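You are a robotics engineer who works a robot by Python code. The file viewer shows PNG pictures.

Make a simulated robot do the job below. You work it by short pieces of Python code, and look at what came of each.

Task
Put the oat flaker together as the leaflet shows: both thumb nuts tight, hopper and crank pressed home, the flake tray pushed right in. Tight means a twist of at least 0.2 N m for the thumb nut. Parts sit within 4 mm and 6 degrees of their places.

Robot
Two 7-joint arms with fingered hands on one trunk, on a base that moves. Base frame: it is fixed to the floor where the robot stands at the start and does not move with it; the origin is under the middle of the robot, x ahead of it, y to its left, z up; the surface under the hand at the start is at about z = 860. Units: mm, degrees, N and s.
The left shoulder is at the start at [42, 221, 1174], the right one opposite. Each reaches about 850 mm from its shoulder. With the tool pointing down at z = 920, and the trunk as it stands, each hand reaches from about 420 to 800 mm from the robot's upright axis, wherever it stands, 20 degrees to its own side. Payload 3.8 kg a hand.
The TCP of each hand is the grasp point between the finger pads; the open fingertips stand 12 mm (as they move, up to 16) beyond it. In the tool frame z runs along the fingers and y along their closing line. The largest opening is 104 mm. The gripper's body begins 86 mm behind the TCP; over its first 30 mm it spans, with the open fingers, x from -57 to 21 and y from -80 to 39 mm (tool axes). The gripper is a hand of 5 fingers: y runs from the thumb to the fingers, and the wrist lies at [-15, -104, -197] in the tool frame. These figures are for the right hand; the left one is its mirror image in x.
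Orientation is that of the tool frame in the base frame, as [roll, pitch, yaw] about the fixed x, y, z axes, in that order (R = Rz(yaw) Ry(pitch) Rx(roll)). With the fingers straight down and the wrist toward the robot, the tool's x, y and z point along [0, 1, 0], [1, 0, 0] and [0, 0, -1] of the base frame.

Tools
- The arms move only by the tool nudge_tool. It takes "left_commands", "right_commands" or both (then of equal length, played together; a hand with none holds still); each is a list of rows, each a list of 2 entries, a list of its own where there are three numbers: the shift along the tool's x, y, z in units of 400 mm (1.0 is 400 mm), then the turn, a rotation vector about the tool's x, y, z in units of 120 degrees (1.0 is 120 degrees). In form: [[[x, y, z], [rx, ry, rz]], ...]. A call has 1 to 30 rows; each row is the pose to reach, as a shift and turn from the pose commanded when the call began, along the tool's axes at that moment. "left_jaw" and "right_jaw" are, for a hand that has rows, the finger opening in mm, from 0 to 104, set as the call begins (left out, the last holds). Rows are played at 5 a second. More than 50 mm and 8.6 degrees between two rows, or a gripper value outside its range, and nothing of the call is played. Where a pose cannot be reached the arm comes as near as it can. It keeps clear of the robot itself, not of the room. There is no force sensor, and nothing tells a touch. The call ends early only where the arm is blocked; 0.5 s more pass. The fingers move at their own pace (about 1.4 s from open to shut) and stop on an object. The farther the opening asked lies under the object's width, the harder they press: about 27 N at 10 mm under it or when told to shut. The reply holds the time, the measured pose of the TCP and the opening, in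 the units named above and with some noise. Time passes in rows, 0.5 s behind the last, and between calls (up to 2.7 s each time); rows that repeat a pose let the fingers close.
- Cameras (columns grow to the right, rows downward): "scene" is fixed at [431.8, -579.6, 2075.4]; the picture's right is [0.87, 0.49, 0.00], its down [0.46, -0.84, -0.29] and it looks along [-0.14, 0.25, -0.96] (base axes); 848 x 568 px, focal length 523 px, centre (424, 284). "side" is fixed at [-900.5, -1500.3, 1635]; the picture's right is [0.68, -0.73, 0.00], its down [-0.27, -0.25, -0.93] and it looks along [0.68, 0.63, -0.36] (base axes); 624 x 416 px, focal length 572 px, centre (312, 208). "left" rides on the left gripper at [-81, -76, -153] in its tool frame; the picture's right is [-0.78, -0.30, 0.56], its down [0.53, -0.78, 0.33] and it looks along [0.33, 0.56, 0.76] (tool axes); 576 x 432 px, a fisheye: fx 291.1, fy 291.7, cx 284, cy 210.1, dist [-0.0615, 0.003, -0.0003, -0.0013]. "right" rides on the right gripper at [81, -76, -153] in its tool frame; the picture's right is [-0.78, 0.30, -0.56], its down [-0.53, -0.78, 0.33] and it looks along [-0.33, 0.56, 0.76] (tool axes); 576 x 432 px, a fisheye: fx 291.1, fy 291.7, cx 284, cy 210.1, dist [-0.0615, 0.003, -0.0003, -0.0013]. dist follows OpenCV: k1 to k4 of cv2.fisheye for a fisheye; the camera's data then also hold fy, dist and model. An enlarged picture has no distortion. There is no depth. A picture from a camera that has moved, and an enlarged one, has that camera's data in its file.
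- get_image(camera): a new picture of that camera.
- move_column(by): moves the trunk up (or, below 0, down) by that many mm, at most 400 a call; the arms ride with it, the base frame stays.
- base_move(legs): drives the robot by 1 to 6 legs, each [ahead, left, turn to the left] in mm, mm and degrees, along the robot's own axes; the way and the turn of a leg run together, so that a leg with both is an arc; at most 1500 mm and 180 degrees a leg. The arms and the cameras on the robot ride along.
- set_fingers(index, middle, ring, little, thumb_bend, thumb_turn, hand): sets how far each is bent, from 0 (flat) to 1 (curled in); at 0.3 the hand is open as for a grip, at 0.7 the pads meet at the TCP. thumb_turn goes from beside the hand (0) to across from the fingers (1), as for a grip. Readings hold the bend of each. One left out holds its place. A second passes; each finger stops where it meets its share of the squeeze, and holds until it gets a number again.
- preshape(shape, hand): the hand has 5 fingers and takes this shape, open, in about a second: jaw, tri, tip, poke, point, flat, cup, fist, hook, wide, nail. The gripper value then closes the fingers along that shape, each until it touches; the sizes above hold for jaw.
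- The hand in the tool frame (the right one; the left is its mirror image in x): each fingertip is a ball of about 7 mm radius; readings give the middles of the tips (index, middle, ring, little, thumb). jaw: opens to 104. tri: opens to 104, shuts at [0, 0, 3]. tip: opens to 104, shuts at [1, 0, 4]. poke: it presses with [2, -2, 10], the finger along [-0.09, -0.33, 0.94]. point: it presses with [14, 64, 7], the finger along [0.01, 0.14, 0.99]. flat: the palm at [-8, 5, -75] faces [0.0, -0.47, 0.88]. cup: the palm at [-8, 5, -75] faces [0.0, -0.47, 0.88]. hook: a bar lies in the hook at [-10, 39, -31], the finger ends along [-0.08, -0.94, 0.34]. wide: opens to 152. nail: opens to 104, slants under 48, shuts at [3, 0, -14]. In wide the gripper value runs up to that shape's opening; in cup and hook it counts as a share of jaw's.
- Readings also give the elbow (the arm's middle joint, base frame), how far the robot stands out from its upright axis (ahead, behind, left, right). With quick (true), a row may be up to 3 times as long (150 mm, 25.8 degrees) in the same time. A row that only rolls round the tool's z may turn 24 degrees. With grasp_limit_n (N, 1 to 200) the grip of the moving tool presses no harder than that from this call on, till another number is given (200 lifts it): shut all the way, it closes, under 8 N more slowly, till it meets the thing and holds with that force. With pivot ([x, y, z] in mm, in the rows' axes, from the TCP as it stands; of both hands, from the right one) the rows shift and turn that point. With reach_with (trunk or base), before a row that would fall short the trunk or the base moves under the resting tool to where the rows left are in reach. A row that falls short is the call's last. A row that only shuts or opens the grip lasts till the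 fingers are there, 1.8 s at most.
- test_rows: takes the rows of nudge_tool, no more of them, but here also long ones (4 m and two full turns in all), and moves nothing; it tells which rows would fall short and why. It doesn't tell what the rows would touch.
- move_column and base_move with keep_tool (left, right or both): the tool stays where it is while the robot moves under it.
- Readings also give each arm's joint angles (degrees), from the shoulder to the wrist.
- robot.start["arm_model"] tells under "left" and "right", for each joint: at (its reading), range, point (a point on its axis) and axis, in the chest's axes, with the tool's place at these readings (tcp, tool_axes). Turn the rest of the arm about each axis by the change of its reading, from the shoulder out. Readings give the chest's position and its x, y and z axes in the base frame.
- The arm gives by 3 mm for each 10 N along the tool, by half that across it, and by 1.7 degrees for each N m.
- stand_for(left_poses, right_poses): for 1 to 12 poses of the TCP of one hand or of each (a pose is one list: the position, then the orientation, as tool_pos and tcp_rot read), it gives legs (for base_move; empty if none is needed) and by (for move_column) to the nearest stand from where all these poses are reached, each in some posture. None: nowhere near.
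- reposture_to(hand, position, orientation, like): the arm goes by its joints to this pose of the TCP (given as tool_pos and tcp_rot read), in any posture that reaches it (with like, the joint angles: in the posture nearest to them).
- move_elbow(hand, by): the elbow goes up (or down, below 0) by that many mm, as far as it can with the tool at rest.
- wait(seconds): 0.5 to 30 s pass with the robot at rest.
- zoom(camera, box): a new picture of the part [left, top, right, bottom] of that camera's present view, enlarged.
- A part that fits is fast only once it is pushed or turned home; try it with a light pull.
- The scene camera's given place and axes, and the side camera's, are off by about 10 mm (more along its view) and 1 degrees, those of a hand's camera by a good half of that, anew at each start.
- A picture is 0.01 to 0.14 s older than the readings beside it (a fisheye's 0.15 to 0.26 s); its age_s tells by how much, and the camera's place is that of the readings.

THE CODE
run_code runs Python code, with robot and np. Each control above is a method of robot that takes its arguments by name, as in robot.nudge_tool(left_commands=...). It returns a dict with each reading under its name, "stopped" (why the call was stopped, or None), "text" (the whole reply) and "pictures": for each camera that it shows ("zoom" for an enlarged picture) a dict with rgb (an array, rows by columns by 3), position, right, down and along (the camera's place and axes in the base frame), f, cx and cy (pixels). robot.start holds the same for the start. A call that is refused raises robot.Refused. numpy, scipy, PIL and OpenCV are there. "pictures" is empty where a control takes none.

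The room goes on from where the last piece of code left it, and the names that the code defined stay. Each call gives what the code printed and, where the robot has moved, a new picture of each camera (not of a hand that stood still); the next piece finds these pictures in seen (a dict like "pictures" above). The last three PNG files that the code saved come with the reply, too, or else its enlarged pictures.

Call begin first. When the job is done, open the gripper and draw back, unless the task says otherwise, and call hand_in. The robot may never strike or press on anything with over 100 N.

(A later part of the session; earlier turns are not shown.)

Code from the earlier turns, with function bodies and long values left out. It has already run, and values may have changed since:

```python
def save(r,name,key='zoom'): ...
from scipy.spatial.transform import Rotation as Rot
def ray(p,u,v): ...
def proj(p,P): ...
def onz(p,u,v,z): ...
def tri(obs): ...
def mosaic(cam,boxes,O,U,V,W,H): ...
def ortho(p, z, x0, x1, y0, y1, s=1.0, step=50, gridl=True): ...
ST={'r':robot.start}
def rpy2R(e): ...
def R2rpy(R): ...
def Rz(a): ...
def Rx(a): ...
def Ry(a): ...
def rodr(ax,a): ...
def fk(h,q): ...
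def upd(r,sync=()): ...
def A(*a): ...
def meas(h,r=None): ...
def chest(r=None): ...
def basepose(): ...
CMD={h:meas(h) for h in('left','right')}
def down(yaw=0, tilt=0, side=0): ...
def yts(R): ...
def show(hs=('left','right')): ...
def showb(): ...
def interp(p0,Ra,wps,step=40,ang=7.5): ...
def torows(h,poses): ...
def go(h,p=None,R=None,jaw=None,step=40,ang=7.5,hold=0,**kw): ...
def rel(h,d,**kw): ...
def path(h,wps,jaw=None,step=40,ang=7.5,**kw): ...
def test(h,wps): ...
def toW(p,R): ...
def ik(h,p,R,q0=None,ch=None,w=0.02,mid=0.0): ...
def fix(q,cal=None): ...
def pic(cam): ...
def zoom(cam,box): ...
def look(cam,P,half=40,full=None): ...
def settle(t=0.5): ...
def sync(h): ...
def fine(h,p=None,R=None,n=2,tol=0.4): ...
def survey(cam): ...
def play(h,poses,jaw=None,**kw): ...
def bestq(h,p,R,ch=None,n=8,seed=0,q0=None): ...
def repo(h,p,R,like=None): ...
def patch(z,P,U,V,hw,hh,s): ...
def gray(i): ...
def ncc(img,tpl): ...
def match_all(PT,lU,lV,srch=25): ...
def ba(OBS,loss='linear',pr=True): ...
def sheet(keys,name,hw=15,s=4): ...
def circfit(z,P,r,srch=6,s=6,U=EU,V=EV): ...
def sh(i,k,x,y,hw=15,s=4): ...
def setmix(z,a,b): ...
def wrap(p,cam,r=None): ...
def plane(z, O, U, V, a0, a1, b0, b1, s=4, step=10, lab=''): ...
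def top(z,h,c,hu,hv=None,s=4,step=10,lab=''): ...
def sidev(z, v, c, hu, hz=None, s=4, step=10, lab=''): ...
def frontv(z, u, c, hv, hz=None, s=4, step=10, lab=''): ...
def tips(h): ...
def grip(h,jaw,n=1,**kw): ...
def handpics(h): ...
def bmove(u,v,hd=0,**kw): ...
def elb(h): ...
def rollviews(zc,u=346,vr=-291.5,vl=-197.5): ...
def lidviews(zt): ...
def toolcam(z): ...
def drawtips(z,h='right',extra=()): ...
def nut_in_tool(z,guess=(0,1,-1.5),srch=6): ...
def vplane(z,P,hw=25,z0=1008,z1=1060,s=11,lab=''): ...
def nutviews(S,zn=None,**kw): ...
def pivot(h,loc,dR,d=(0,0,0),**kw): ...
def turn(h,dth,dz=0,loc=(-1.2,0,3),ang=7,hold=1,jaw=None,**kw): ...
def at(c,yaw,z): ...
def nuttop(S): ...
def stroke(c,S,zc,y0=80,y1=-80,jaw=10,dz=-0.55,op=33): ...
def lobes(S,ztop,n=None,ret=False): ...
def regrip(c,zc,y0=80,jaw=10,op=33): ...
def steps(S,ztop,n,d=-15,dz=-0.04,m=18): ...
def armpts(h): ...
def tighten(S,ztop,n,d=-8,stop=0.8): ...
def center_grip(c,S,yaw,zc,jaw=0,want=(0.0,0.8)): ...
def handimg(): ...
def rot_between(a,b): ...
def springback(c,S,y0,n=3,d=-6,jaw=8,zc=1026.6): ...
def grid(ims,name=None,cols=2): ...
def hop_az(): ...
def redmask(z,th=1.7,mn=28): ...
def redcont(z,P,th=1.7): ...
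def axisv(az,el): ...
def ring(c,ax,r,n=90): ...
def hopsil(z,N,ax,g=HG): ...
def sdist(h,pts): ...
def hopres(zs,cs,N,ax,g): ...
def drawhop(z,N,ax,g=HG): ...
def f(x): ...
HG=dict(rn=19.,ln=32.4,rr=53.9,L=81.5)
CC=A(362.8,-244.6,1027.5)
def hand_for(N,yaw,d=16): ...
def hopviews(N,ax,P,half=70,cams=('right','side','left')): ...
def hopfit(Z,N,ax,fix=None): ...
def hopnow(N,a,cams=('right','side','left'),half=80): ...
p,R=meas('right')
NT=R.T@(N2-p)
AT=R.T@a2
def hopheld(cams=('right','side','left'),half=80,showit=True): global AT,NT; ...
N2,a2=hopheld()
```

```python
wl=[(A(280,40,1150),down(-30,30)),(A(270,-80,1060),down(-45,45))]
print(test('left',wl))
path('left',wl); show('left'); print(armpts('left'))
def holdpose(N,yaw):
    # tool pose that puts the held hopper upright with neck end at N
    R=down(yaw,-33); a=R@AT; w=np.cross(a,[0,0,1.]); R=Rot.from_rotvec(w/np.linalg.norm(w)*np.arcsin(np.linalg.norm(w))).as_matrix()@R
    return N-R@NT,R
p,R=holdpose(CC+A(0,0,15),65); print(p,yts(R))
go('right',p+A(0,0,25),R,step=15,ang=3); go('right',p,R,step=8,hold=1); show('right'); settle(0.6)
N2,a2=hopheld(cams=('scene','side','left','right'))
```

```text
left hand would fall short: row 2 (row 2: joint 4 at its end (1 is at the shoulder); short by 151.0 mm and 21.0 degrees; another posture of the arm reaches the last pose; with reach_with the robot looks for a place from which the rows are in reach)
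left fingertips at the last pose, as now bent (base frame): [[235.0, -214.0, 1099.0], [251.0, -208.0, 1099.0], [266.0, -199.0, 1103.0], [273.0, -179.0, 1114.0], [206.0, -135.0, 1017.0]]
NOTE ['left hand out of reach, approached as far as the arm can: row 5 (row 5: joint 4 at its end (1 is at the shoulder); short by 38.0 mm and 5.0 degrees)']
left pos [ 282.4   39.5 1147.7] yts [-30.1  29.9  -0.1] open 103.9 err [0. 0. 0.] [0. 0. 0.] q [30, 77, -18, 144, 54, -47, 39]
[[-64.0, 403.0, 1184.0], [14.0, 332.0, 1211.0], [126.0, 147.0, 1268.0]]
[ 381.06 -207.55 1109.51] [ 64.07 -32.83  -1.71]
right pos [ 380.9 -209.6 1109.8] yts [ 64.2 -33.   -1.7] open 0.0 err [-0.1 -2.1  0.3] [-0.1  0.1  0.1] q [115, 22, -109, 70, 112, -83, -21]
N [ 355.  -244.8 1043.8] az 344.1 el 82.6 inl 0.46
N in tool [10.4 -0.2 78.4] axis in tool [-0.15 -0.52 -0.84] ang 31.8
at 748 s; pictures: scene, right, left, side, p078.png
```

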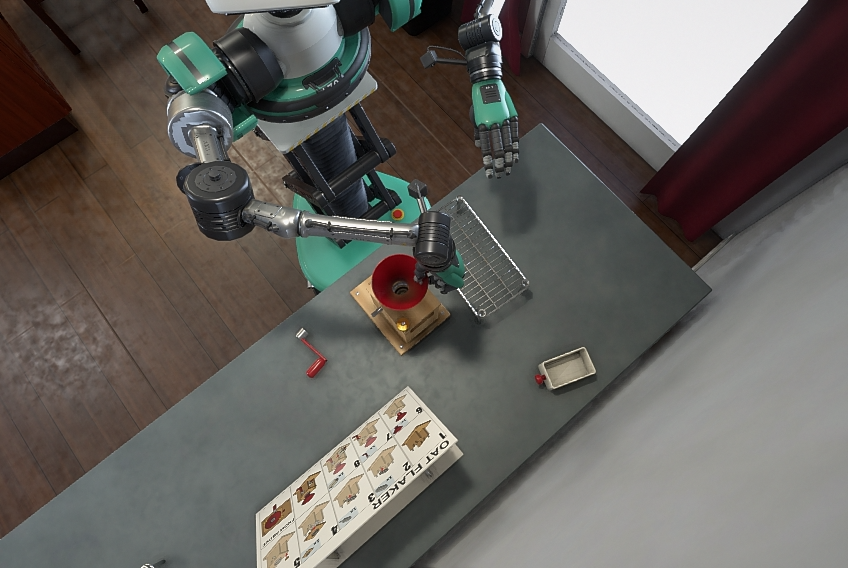

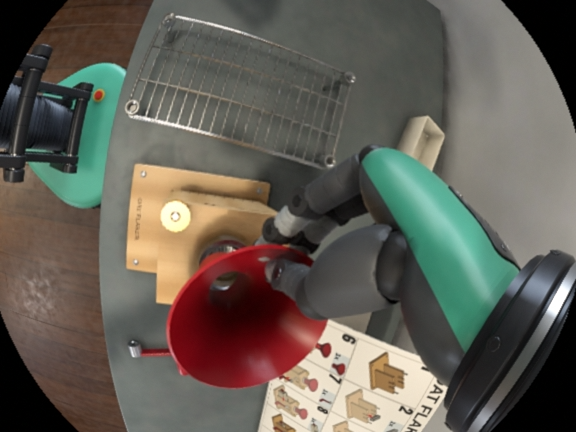

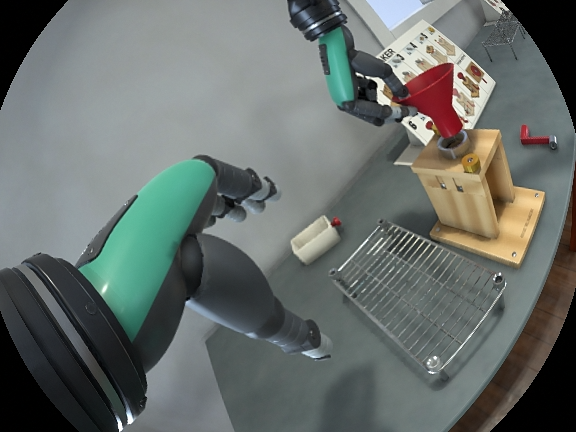

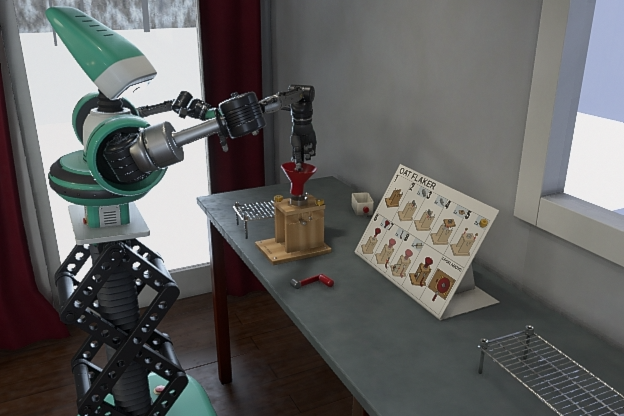

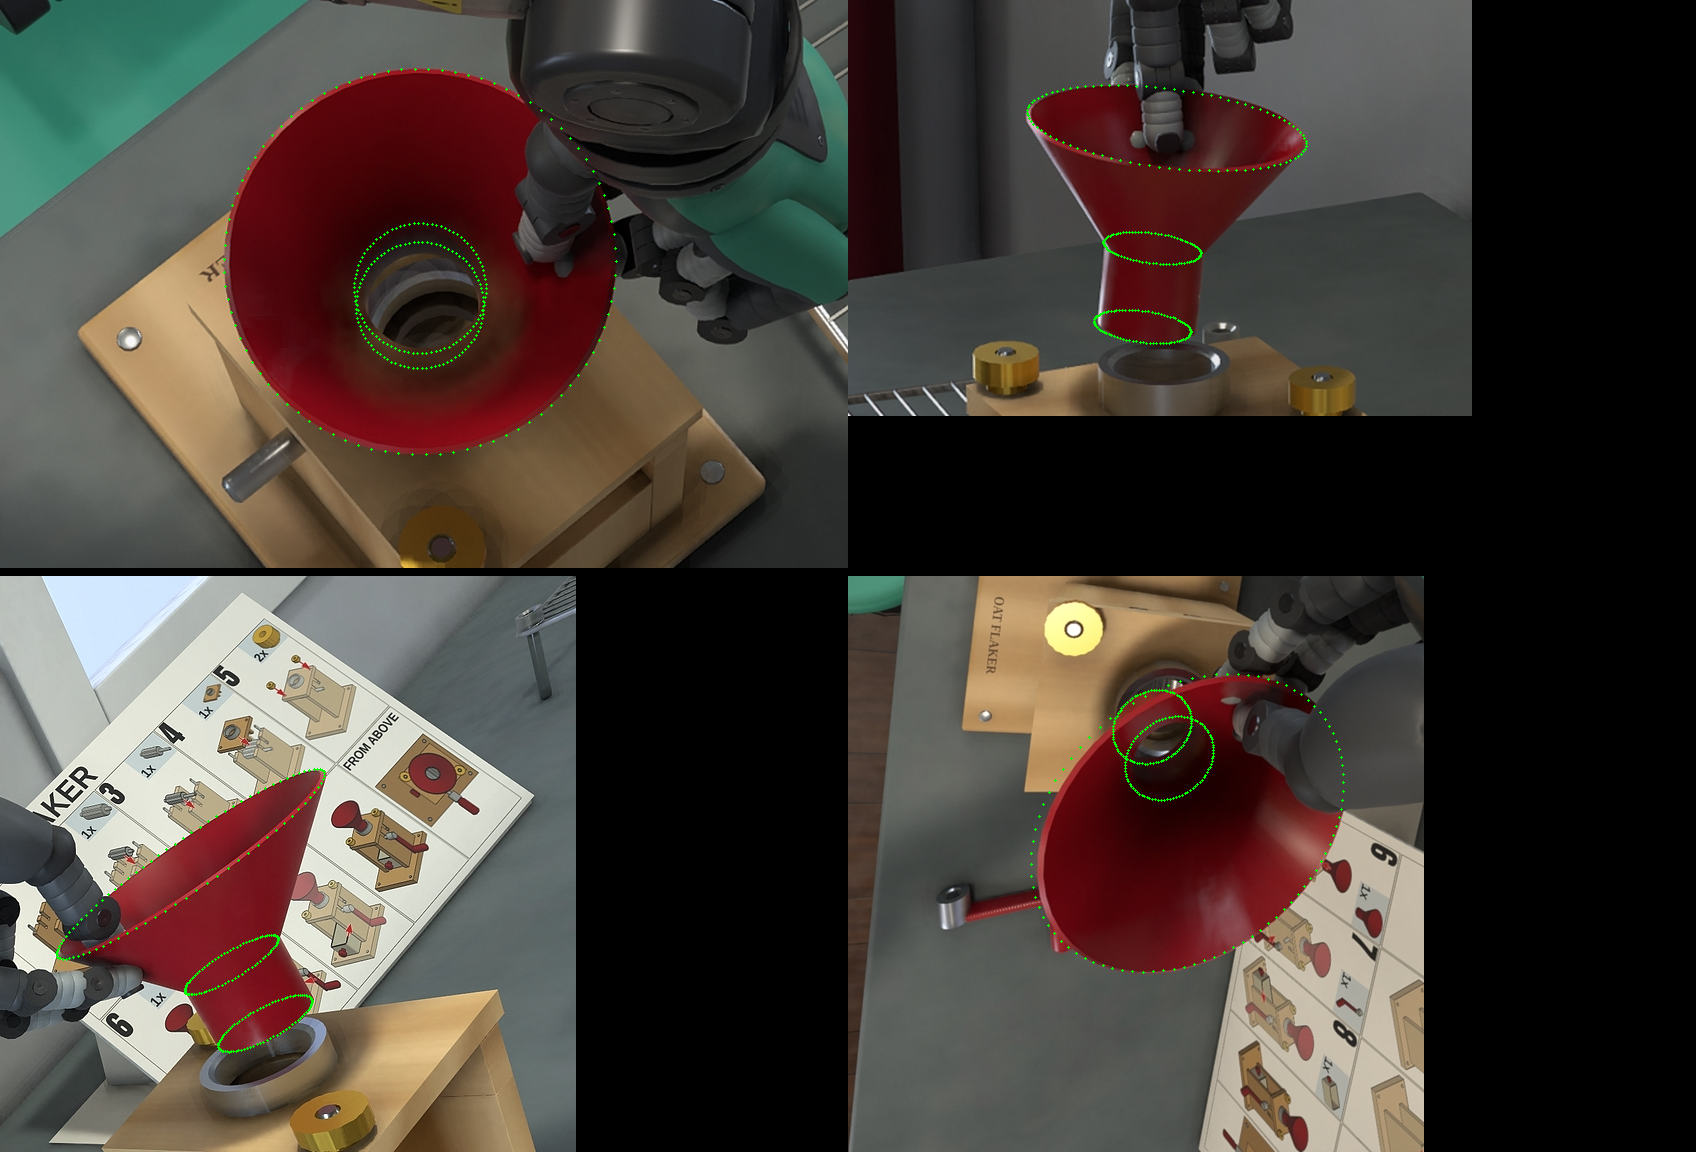

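```python
N2,a2=hopheld(cams=('scene','side','left'),showit=False); tips('right')
settle(1.0)
N2,a2=hopheld(cams=('scene','side','left','right')); tips('right'); show('right')
```

```text
N [ 354.8 -244.7 1043.6] az 343.3 el 82.6 inl 0.54
N in tool [10.7 -0.  78.5] axis in tool [-0.15 -0.52 -0.84] ang 31.9
right tri open 0.0 bend [0.7, 0.71, 1.0, 1.0, 0.7, 1.0] tips [[10.9, 4.1, 4.2], [-8.7, 4.2, 4.2], [-24.3, -4.3, -66.6], [-37.1, -6.9, -70.5], [0.3, -5.3, 1.8]]
N [ 358.9 -245.2 1042.3] az 336.3 el 87.4 inl 0.45
N in tool [ 6.8  1.9 79. ] axis in tool [-0.07 -0.54 -0.84] ang 32.9
right tri open 0.0 bend [0.7, 0.71, 1.0, 1.0, 0.7, 1.0] tips [[3.5, 5.5, 4.2], [-8.0, 3.6, 3.3], [-24.3, -4.3, -66.6], [-37.1, -6.9, -70.5], [0.3, -5.3, 1.8]]
right pos [ 381.1 -209.8 1109.7] yts [ 64.2 -33.   -1.7] open 0.0 err [ 0.  -2.2  0.2] [-0.1  0.1  0.1] q [115, 22, -109, 70, 112, -83, -21]
at 749 s; pictures: scene, side, p079.png
```

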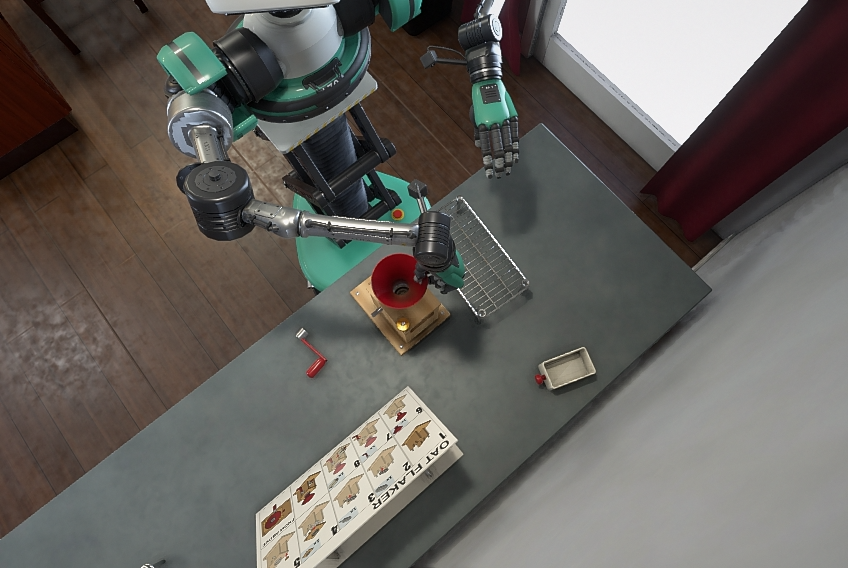

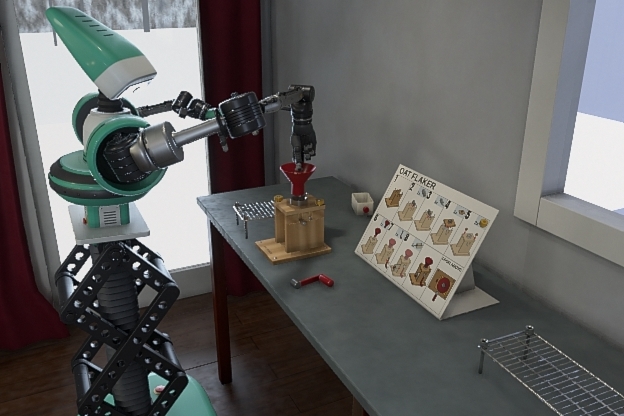

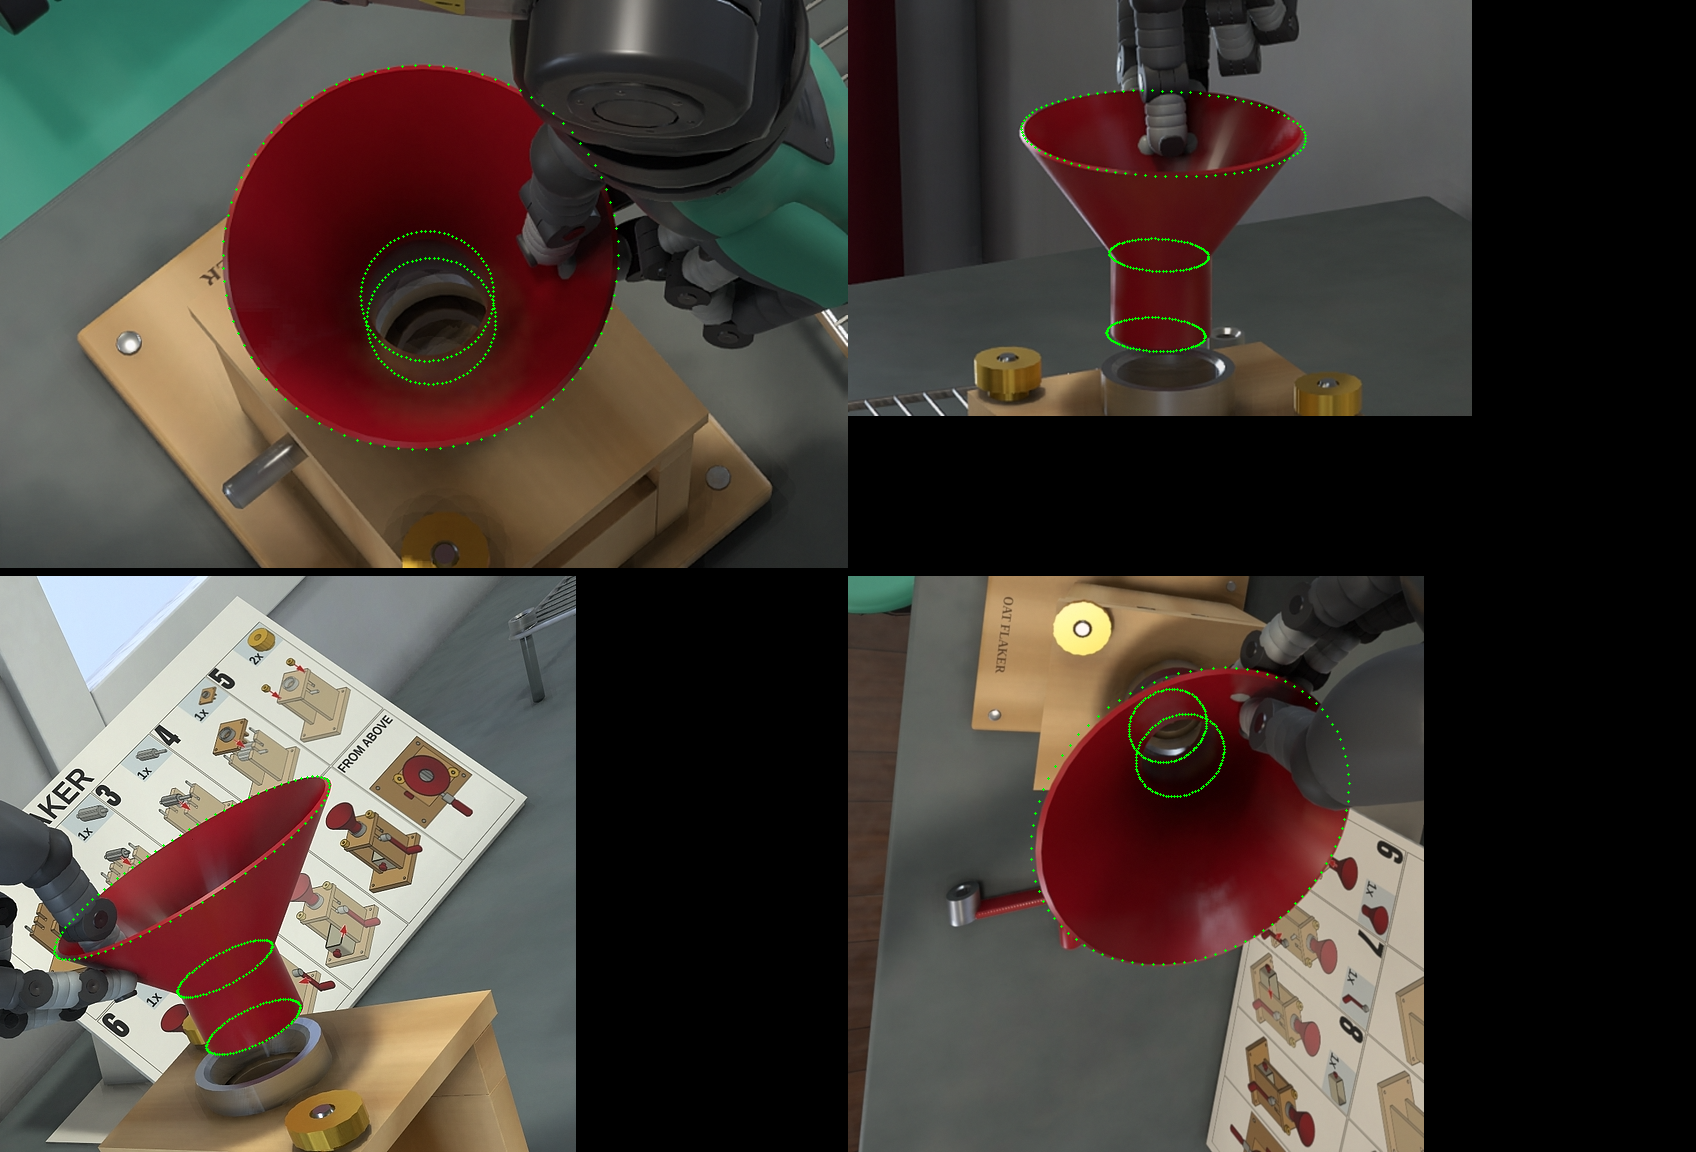

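```python
for i in range(6):
    settle(0.5)
    p,R=meas('right'); N2,a2,Z=hopnow(p+R@NT,R@AT,('scene','side'))
    print(ST['r']['right_fingertips'][0],ST['r']['right_fingertips'][1],ST['r']['right_fingertips'][4])
```

```text
N [ 357.2 -243.5 1042.2] az 178.0 el 88.1 inl 0.55
[8.5, 4.0, 4.4] [-9.5, 1.6, 3.2] [1.6, -7.0, 2.2]
N [ 355.6 -242.2 1042.1] az 234.3 el 88.8 inl 0.58
[8.5, 4.0, 4.4] [-7.6, 2.4, 2.9] [1.6, -7.0, 2.2]
N [ 355.5 -242.2 1042.1] az 237.0 el 88.8 inl 0.59
[8.5, 4.0, 4.4] [-7.6, 2.4, 2.9] [1.6, -7.0, 2.2]
N [ 355.5 -242.2 1042.1] az 239.9 el 88.8 inl 0.59
[8.5, 4.0, 4.4] [-7.6, 2.4, 2.9] [1.6, -7.0, 2.2]
N [ 355.5 -242.4 1041.9] az 280.0 el 88.4 inl 0.6
[8.5, 4.0, 4.4] [-7.6, 2.4, 2.9] [1.0, -6.3, 1.8]
N [ 355.6 -242.2 1041.8] az 278.6 el 88.2 inl 0.6
[8.5, 4.0, 4.4] [-7.6, 2.4, 2.9] [1.0, -6.3, 1.8]
at 752 s; pictures: scene, side, 1736_zoom.png, 1739_zoom.png, 1741_zoom.png
```

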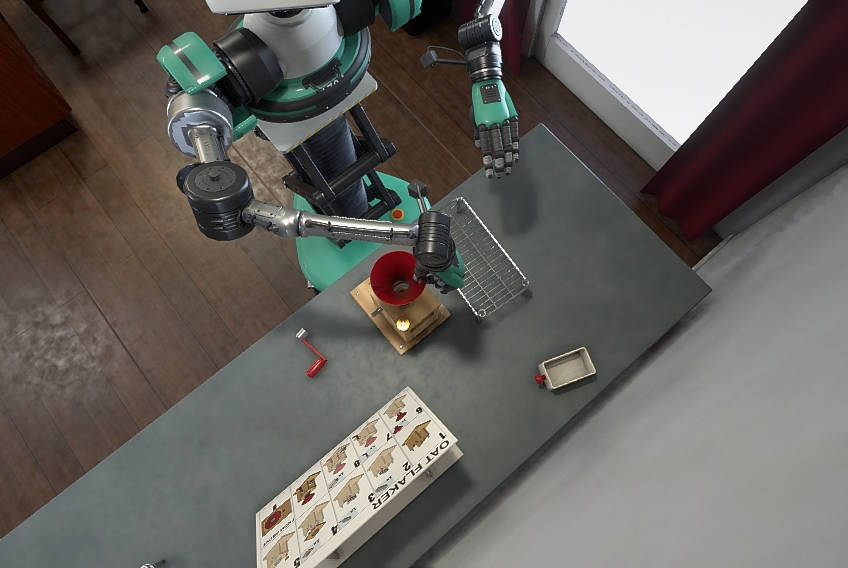

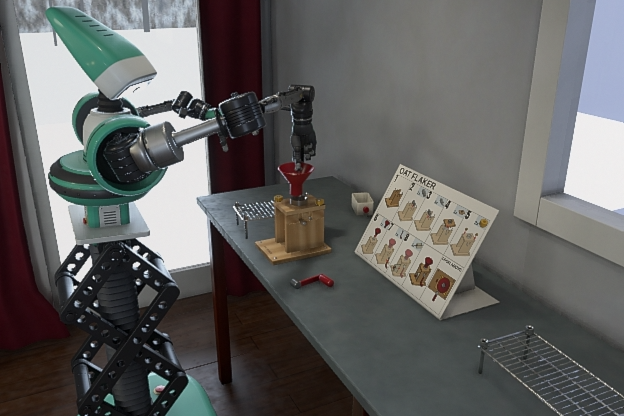

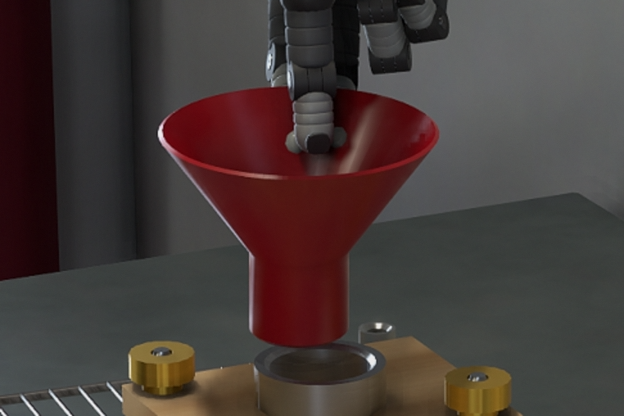

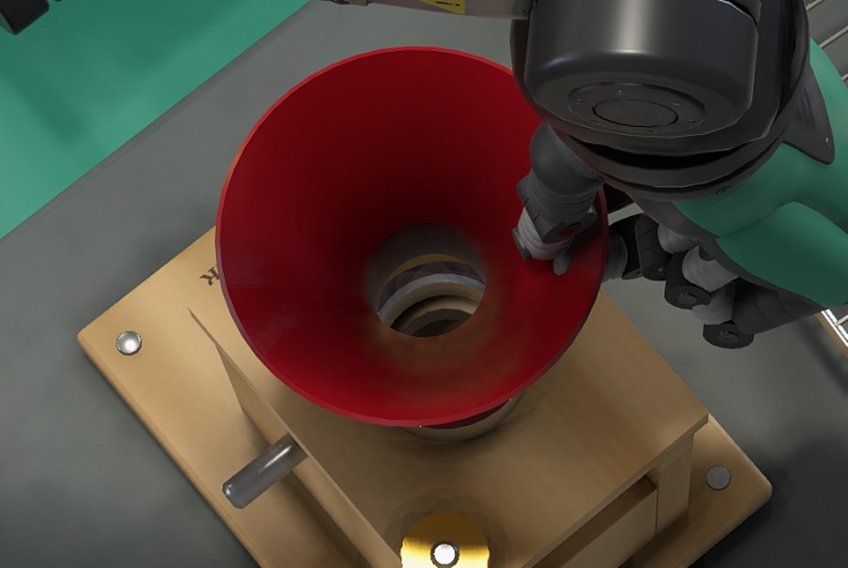

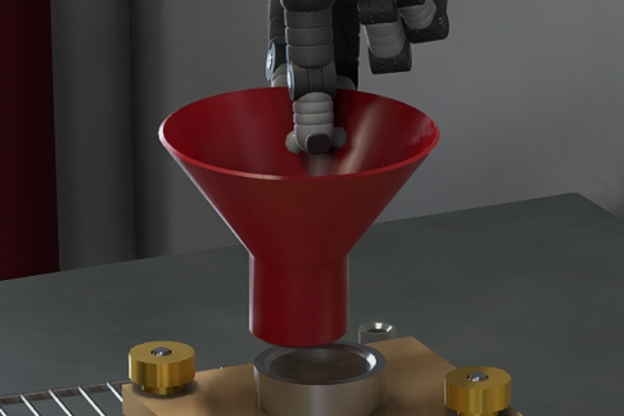

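```python
d=CC+A(0,0,4)-N2; print(d)
rel('right',d,step=4,hold=1); settle(0.5)
N2,a2,Z=hopnow(N2+d,a2,('scene','side'))
d=CC+A(0,0,3)-N2; print(d)
if np.linalg.norm(d[:2])>0.8:
    rel('right',d,step=4,hold=1); settle(0.5)
    N2,a2,Z=hopnow(N2+d,a2,('scene','side'))
show('right')
zl=look('left',CC,40); zd=look('side',CC,40); zs=look('scene',CC+A(0,0,10),50)
grid([zl['rgb'],zd['rgb'],zs['rgb']],cols=2)
```

```text
[  7.16  -2.41 -10.29]
N [ 360.  -244.7 1033.4] az 332.1 el 78.8 inl 0.65
[ 2.82  0.14 -2.87]
N [ 363.8 -245.1 1030. ] az 331.9 el 80.1 inl 0.6
right pos [ 390.  -211.3 1096.8] yts [ 64.2 -33.   -1.7] open 0.0 err [-1.  -1.4  0.5] [-0.1  0.1  0.1] q [113, 21, -109, 68, 112, -83, -22]
at 756 s; pictures: scene, right, side, p080.png
```

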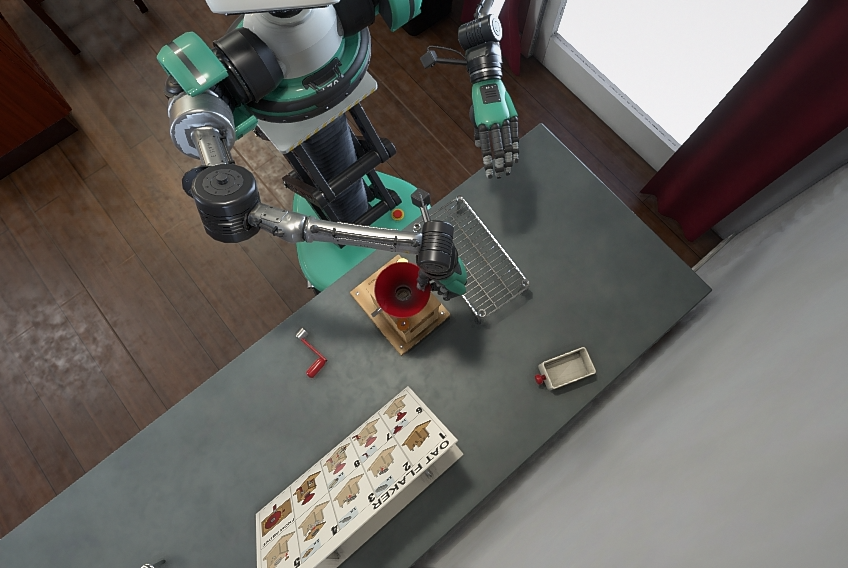

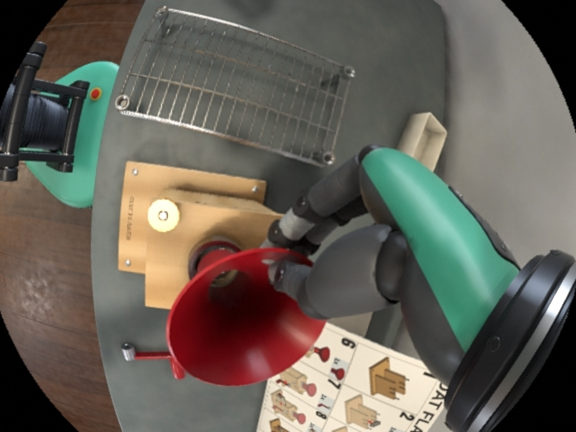

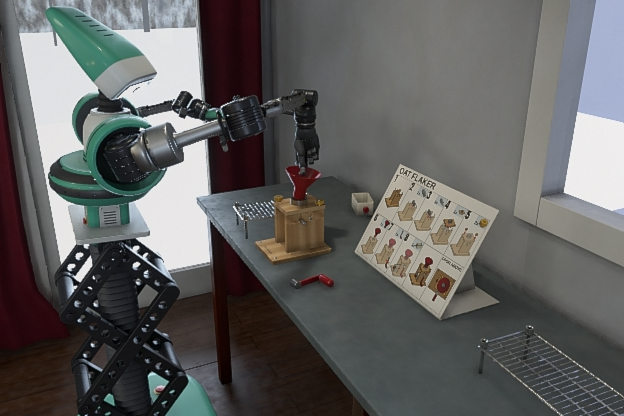

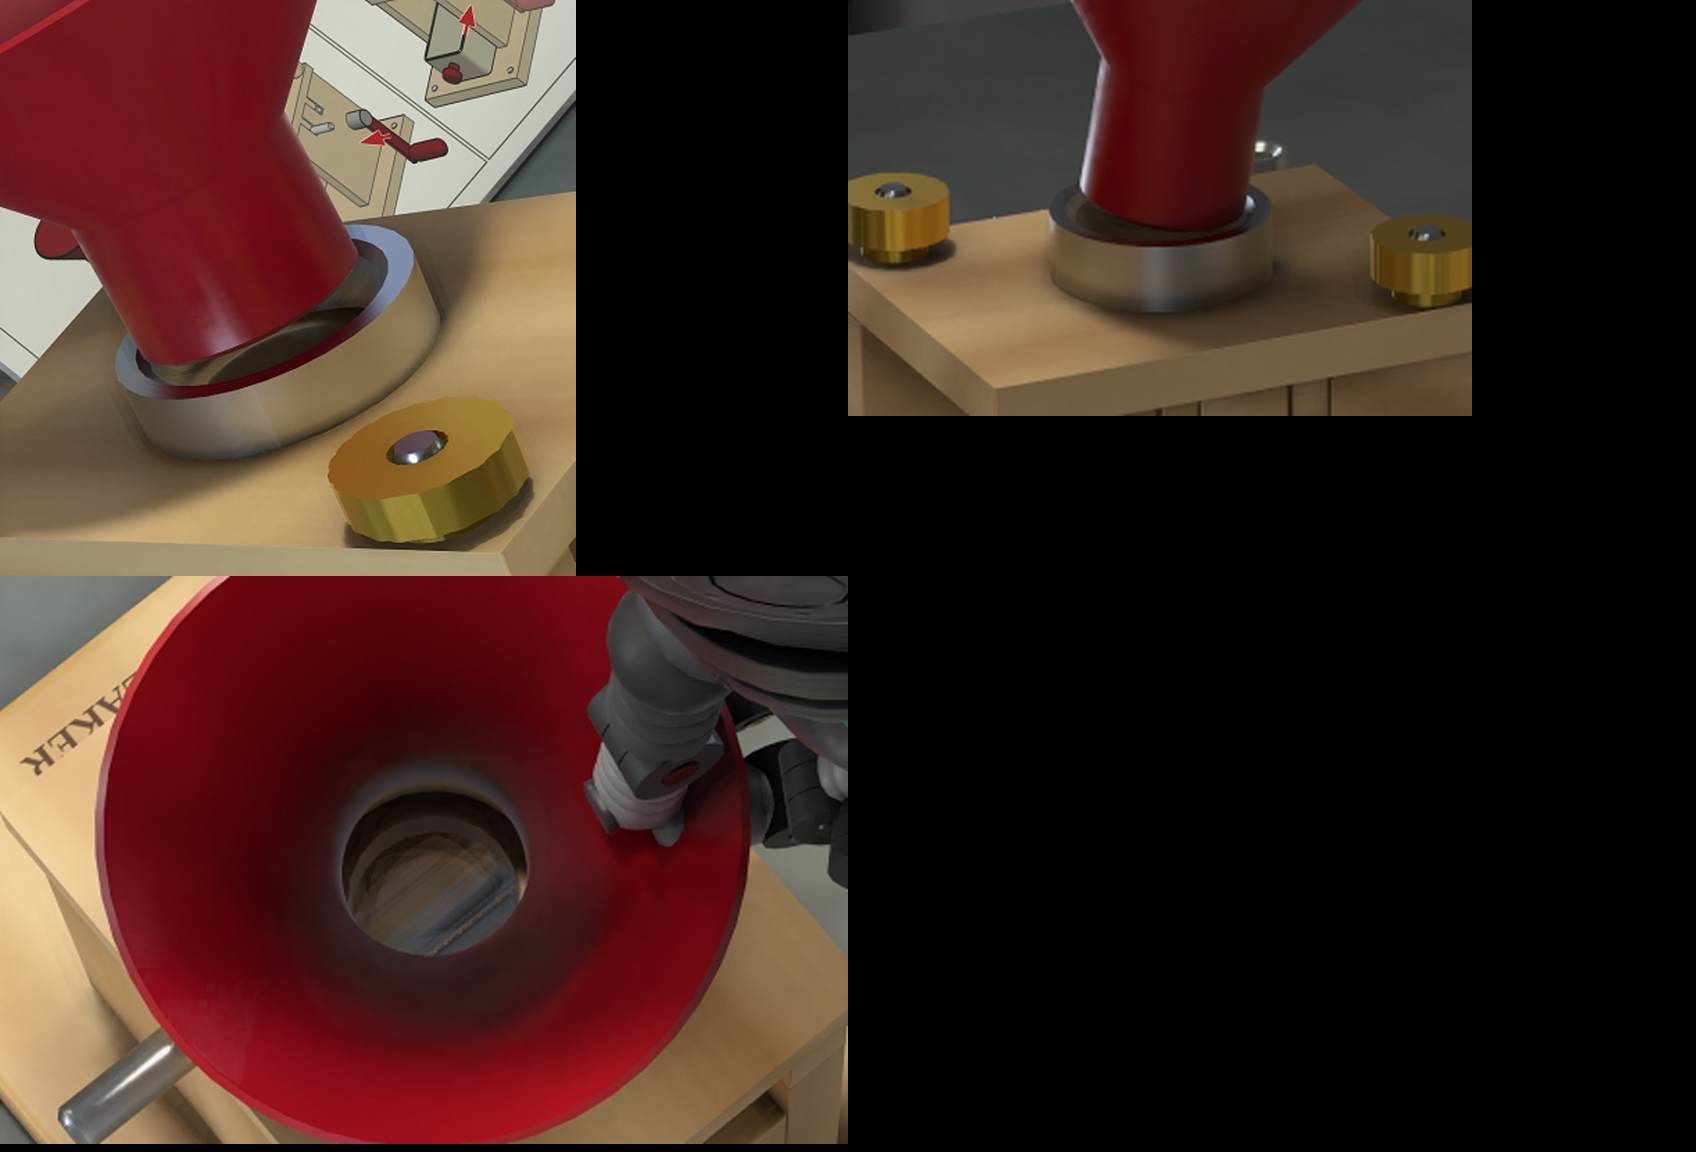

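```python
def rightup(N,a,frac=1.0,dz=0,dxy=(0,0)):
    w=np.cross(a,[0,0,1.]); th=np.arcsin(np.linalg.norm(w))*frac
    dR=Rot.from_rotvec(w/np.linalg.norm(w)*th).as_matrix()
    p,R=CMD['right']; pm,_=meas('right'); off=pm-p
    p2=N+dR@(pm-N)-off+A(dxy[0],dxy[1],dz)
    go('right',p2,dR@R,step=3,ang=1.5,hold=1); settle(0.5)
N2,a2,Z=hopnow(N2,a2,('scene','side'))
d=CC-N2
rightup(N2,a2,0.5,dz=-3,dxy=d[:2]); show('right')
N2,a2,Z=hopnow(N2+A(0,0,-3),a2,('scene','side'))
zl=look('left',CC,40); zd=look('side',CC,40)
grid([zl['rgb'],zd['rgb']],cols=2)
```

```text
N [ 363.9 -245.  1030. ] az 331.1 el 80.1 inl 0.6
right pos [ 384.2 -207.7 1092.1] yts [ 60.9 -33.2  -7.7] open 0.0 err [-0.7 -1.1 -1.6] [-0.2  0.1  0.1] q [115, 23, -110, 75, 107, -80, -17]
N [ 363.4 -243.9 1026.2] az 310.3 el 86.5 inl 0.63
at 757 s; pictures: scene, right, side, p081.png
```

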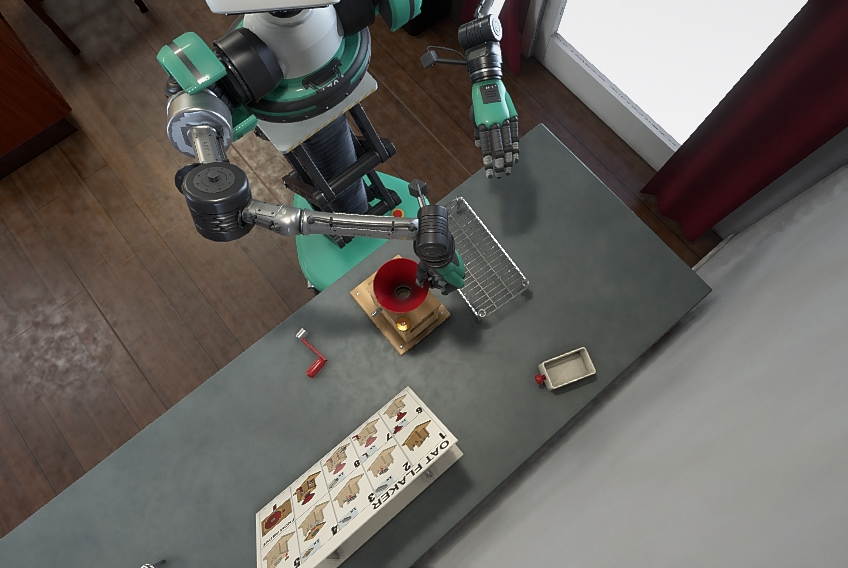

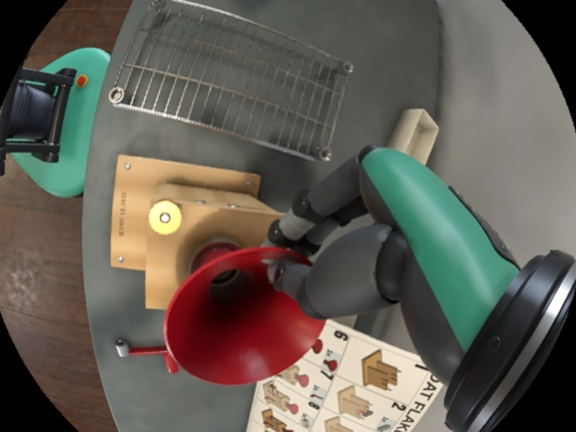

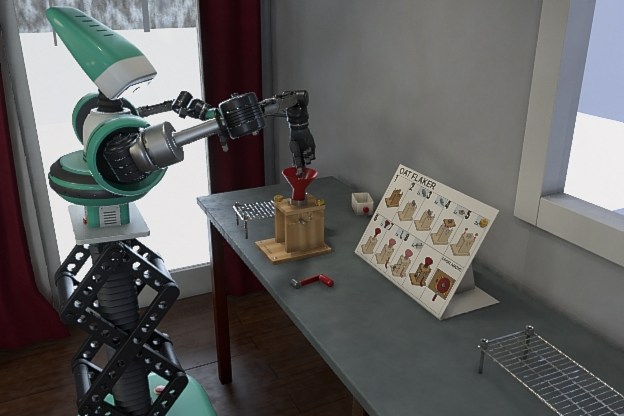

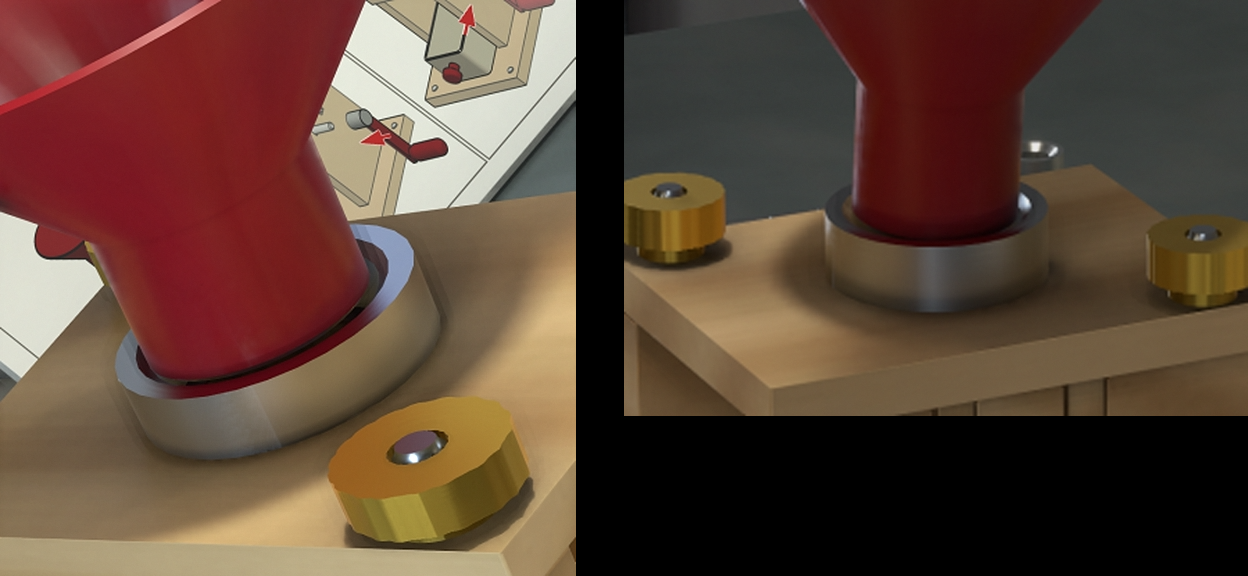

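```python
for k in range(3):
    d=CC-N2; z0=N2[2]
    rightup(N2,a2,0.7,dz=-4,dxy=0.6*d[:2]); show('right')
    N2,a2,Z=hopnow(N2+A(0,0,-3),a2,('scene','side'))
    if z0-N2[2]<1.5: break
zl=look('left',CC,40); zd=look('side',CC,40)
grid([zl['rgb'],zd['rgb']],cols=2)
```

```text
right pos [ 381.6 -206.8 1089.7] yts [ 59.4 -33.9 -10.4] open 0.0 err [-1.1 -1.9  0.7] [-0.1  0.   0. ] q [116, 22, -111, 77, 105, -79, -15]
N [ 362.2 -246.5 1024. ] az 52.6 el 88.7 inl 0.64
right pos [ 380.7 -206.8 1086.5] yts [ 59.2 -32.9 -10.6] open 0.0 err [-1.7 -2.3  0.8] [-0.1 -0.1 -0. ] q [116, 23, -111, 78, 105, -78, -14]
N [ 363.2 -245.5 1019.9] az 134.3 el 88.0 inl 0.63
right pos [ 381.1 -205.9 1082.8] yts [ 60.  -32.7  -9. ] open 0.0 err [-2.1 -0.8  0.8] [-0.2 -0.  -0.1] q [115, 23, -111, 77, 105, -78, -15]
N [ 363.1 -245.5 1015.9] az 118.2 el 89.0 inl 0.62
at 761 s; pictures: scene, right, side, p082.png
```

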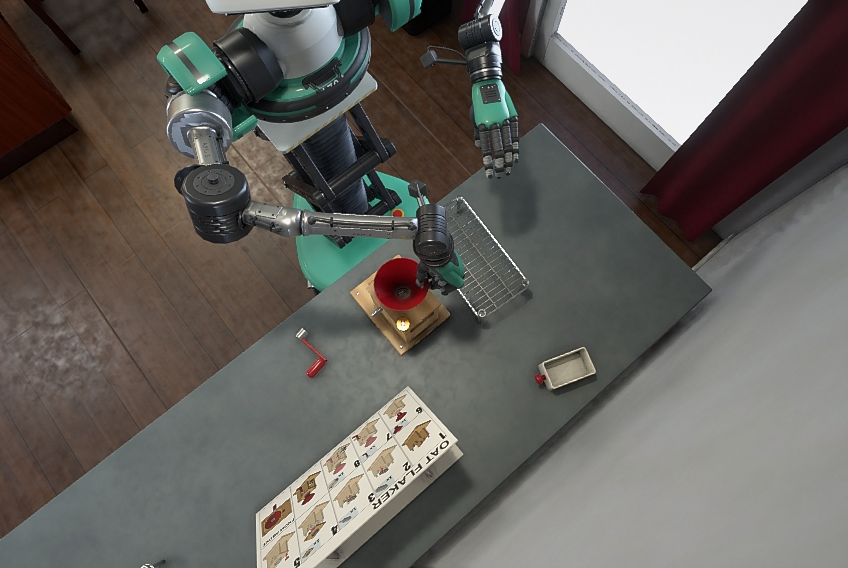

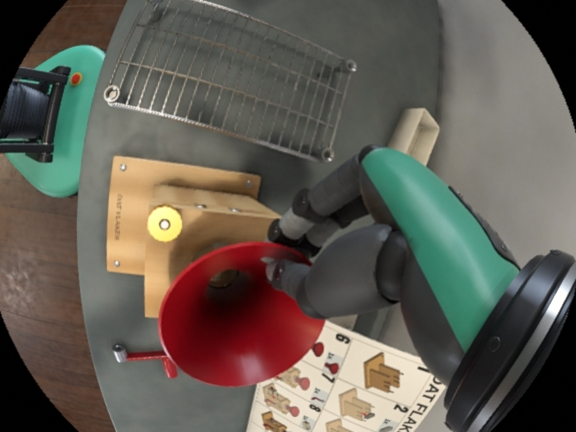

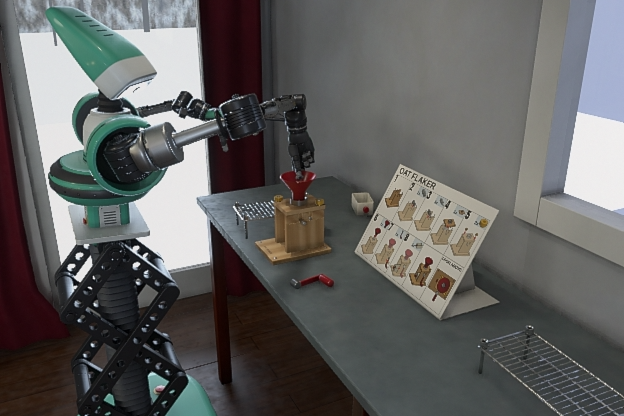

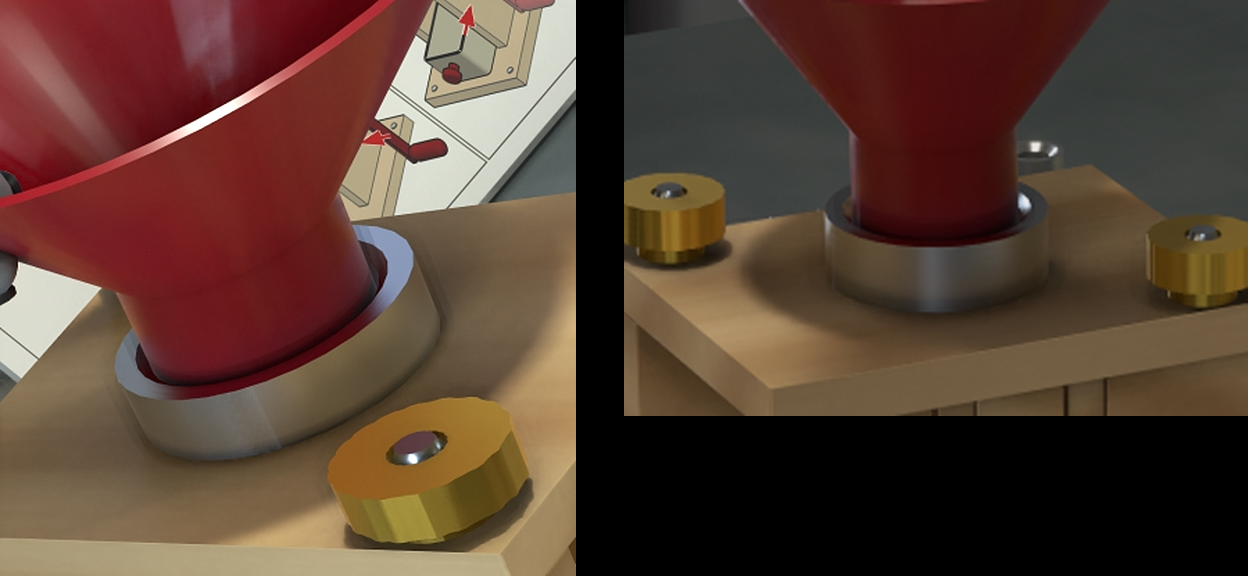

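```python
for k in range(4):
    z0=N2[2]
    rel('right',(0,0,-3),step=3,hold=1); settle(0.5); show('right')
    N2,a2,Z=hopnow(N2+A(0,0,-2),a2,('scene','side'))
    if z0-N2[2]<1.0: break
zl=look('left',CC,40); zd=look('side',CC,40)
grid([zl['rgb'],zd['rgb']],cols=2); tips('right')
```

```text
right pos [ 383.9 -207.4 1078.8] yts [ 60.  -32.7  -9. ] open 0.0 err [ 0.7 -2.3 -0.2] [-0.2 -0.  -0.1] q [114, 23, -111, 77, 105, -77, -15]
N [ 362.9 -246.1 1013.5] az 48.8 el 89.0 inl 0.61
right pos [ 384.  -206.9 1078.1] yts [ 59.9 -32.6  -9.4] open 0.0 err [ 0.7 -1.8  2.1] [-0.3 -0.3  0. ] q [114, 23, -111, 77, 105, -77, -15]
N [ 362.9 -246.3 1013.5] az 54.4 el 88.9 inl 0.62
right tri open 0.0 bend [0.71, 0.71, 1.0, 1.0, 0.7, 1.0] tips [[7.0, 1.6, 3.5], [-10.0, 3.2, 2.7], [-24.3, -4.3, -66.6], [-37.1, -6.9, -70.5], [-2.5, -7.4, 2.4]]
at 764 s; pictures: scene, right, side, p083.png
```

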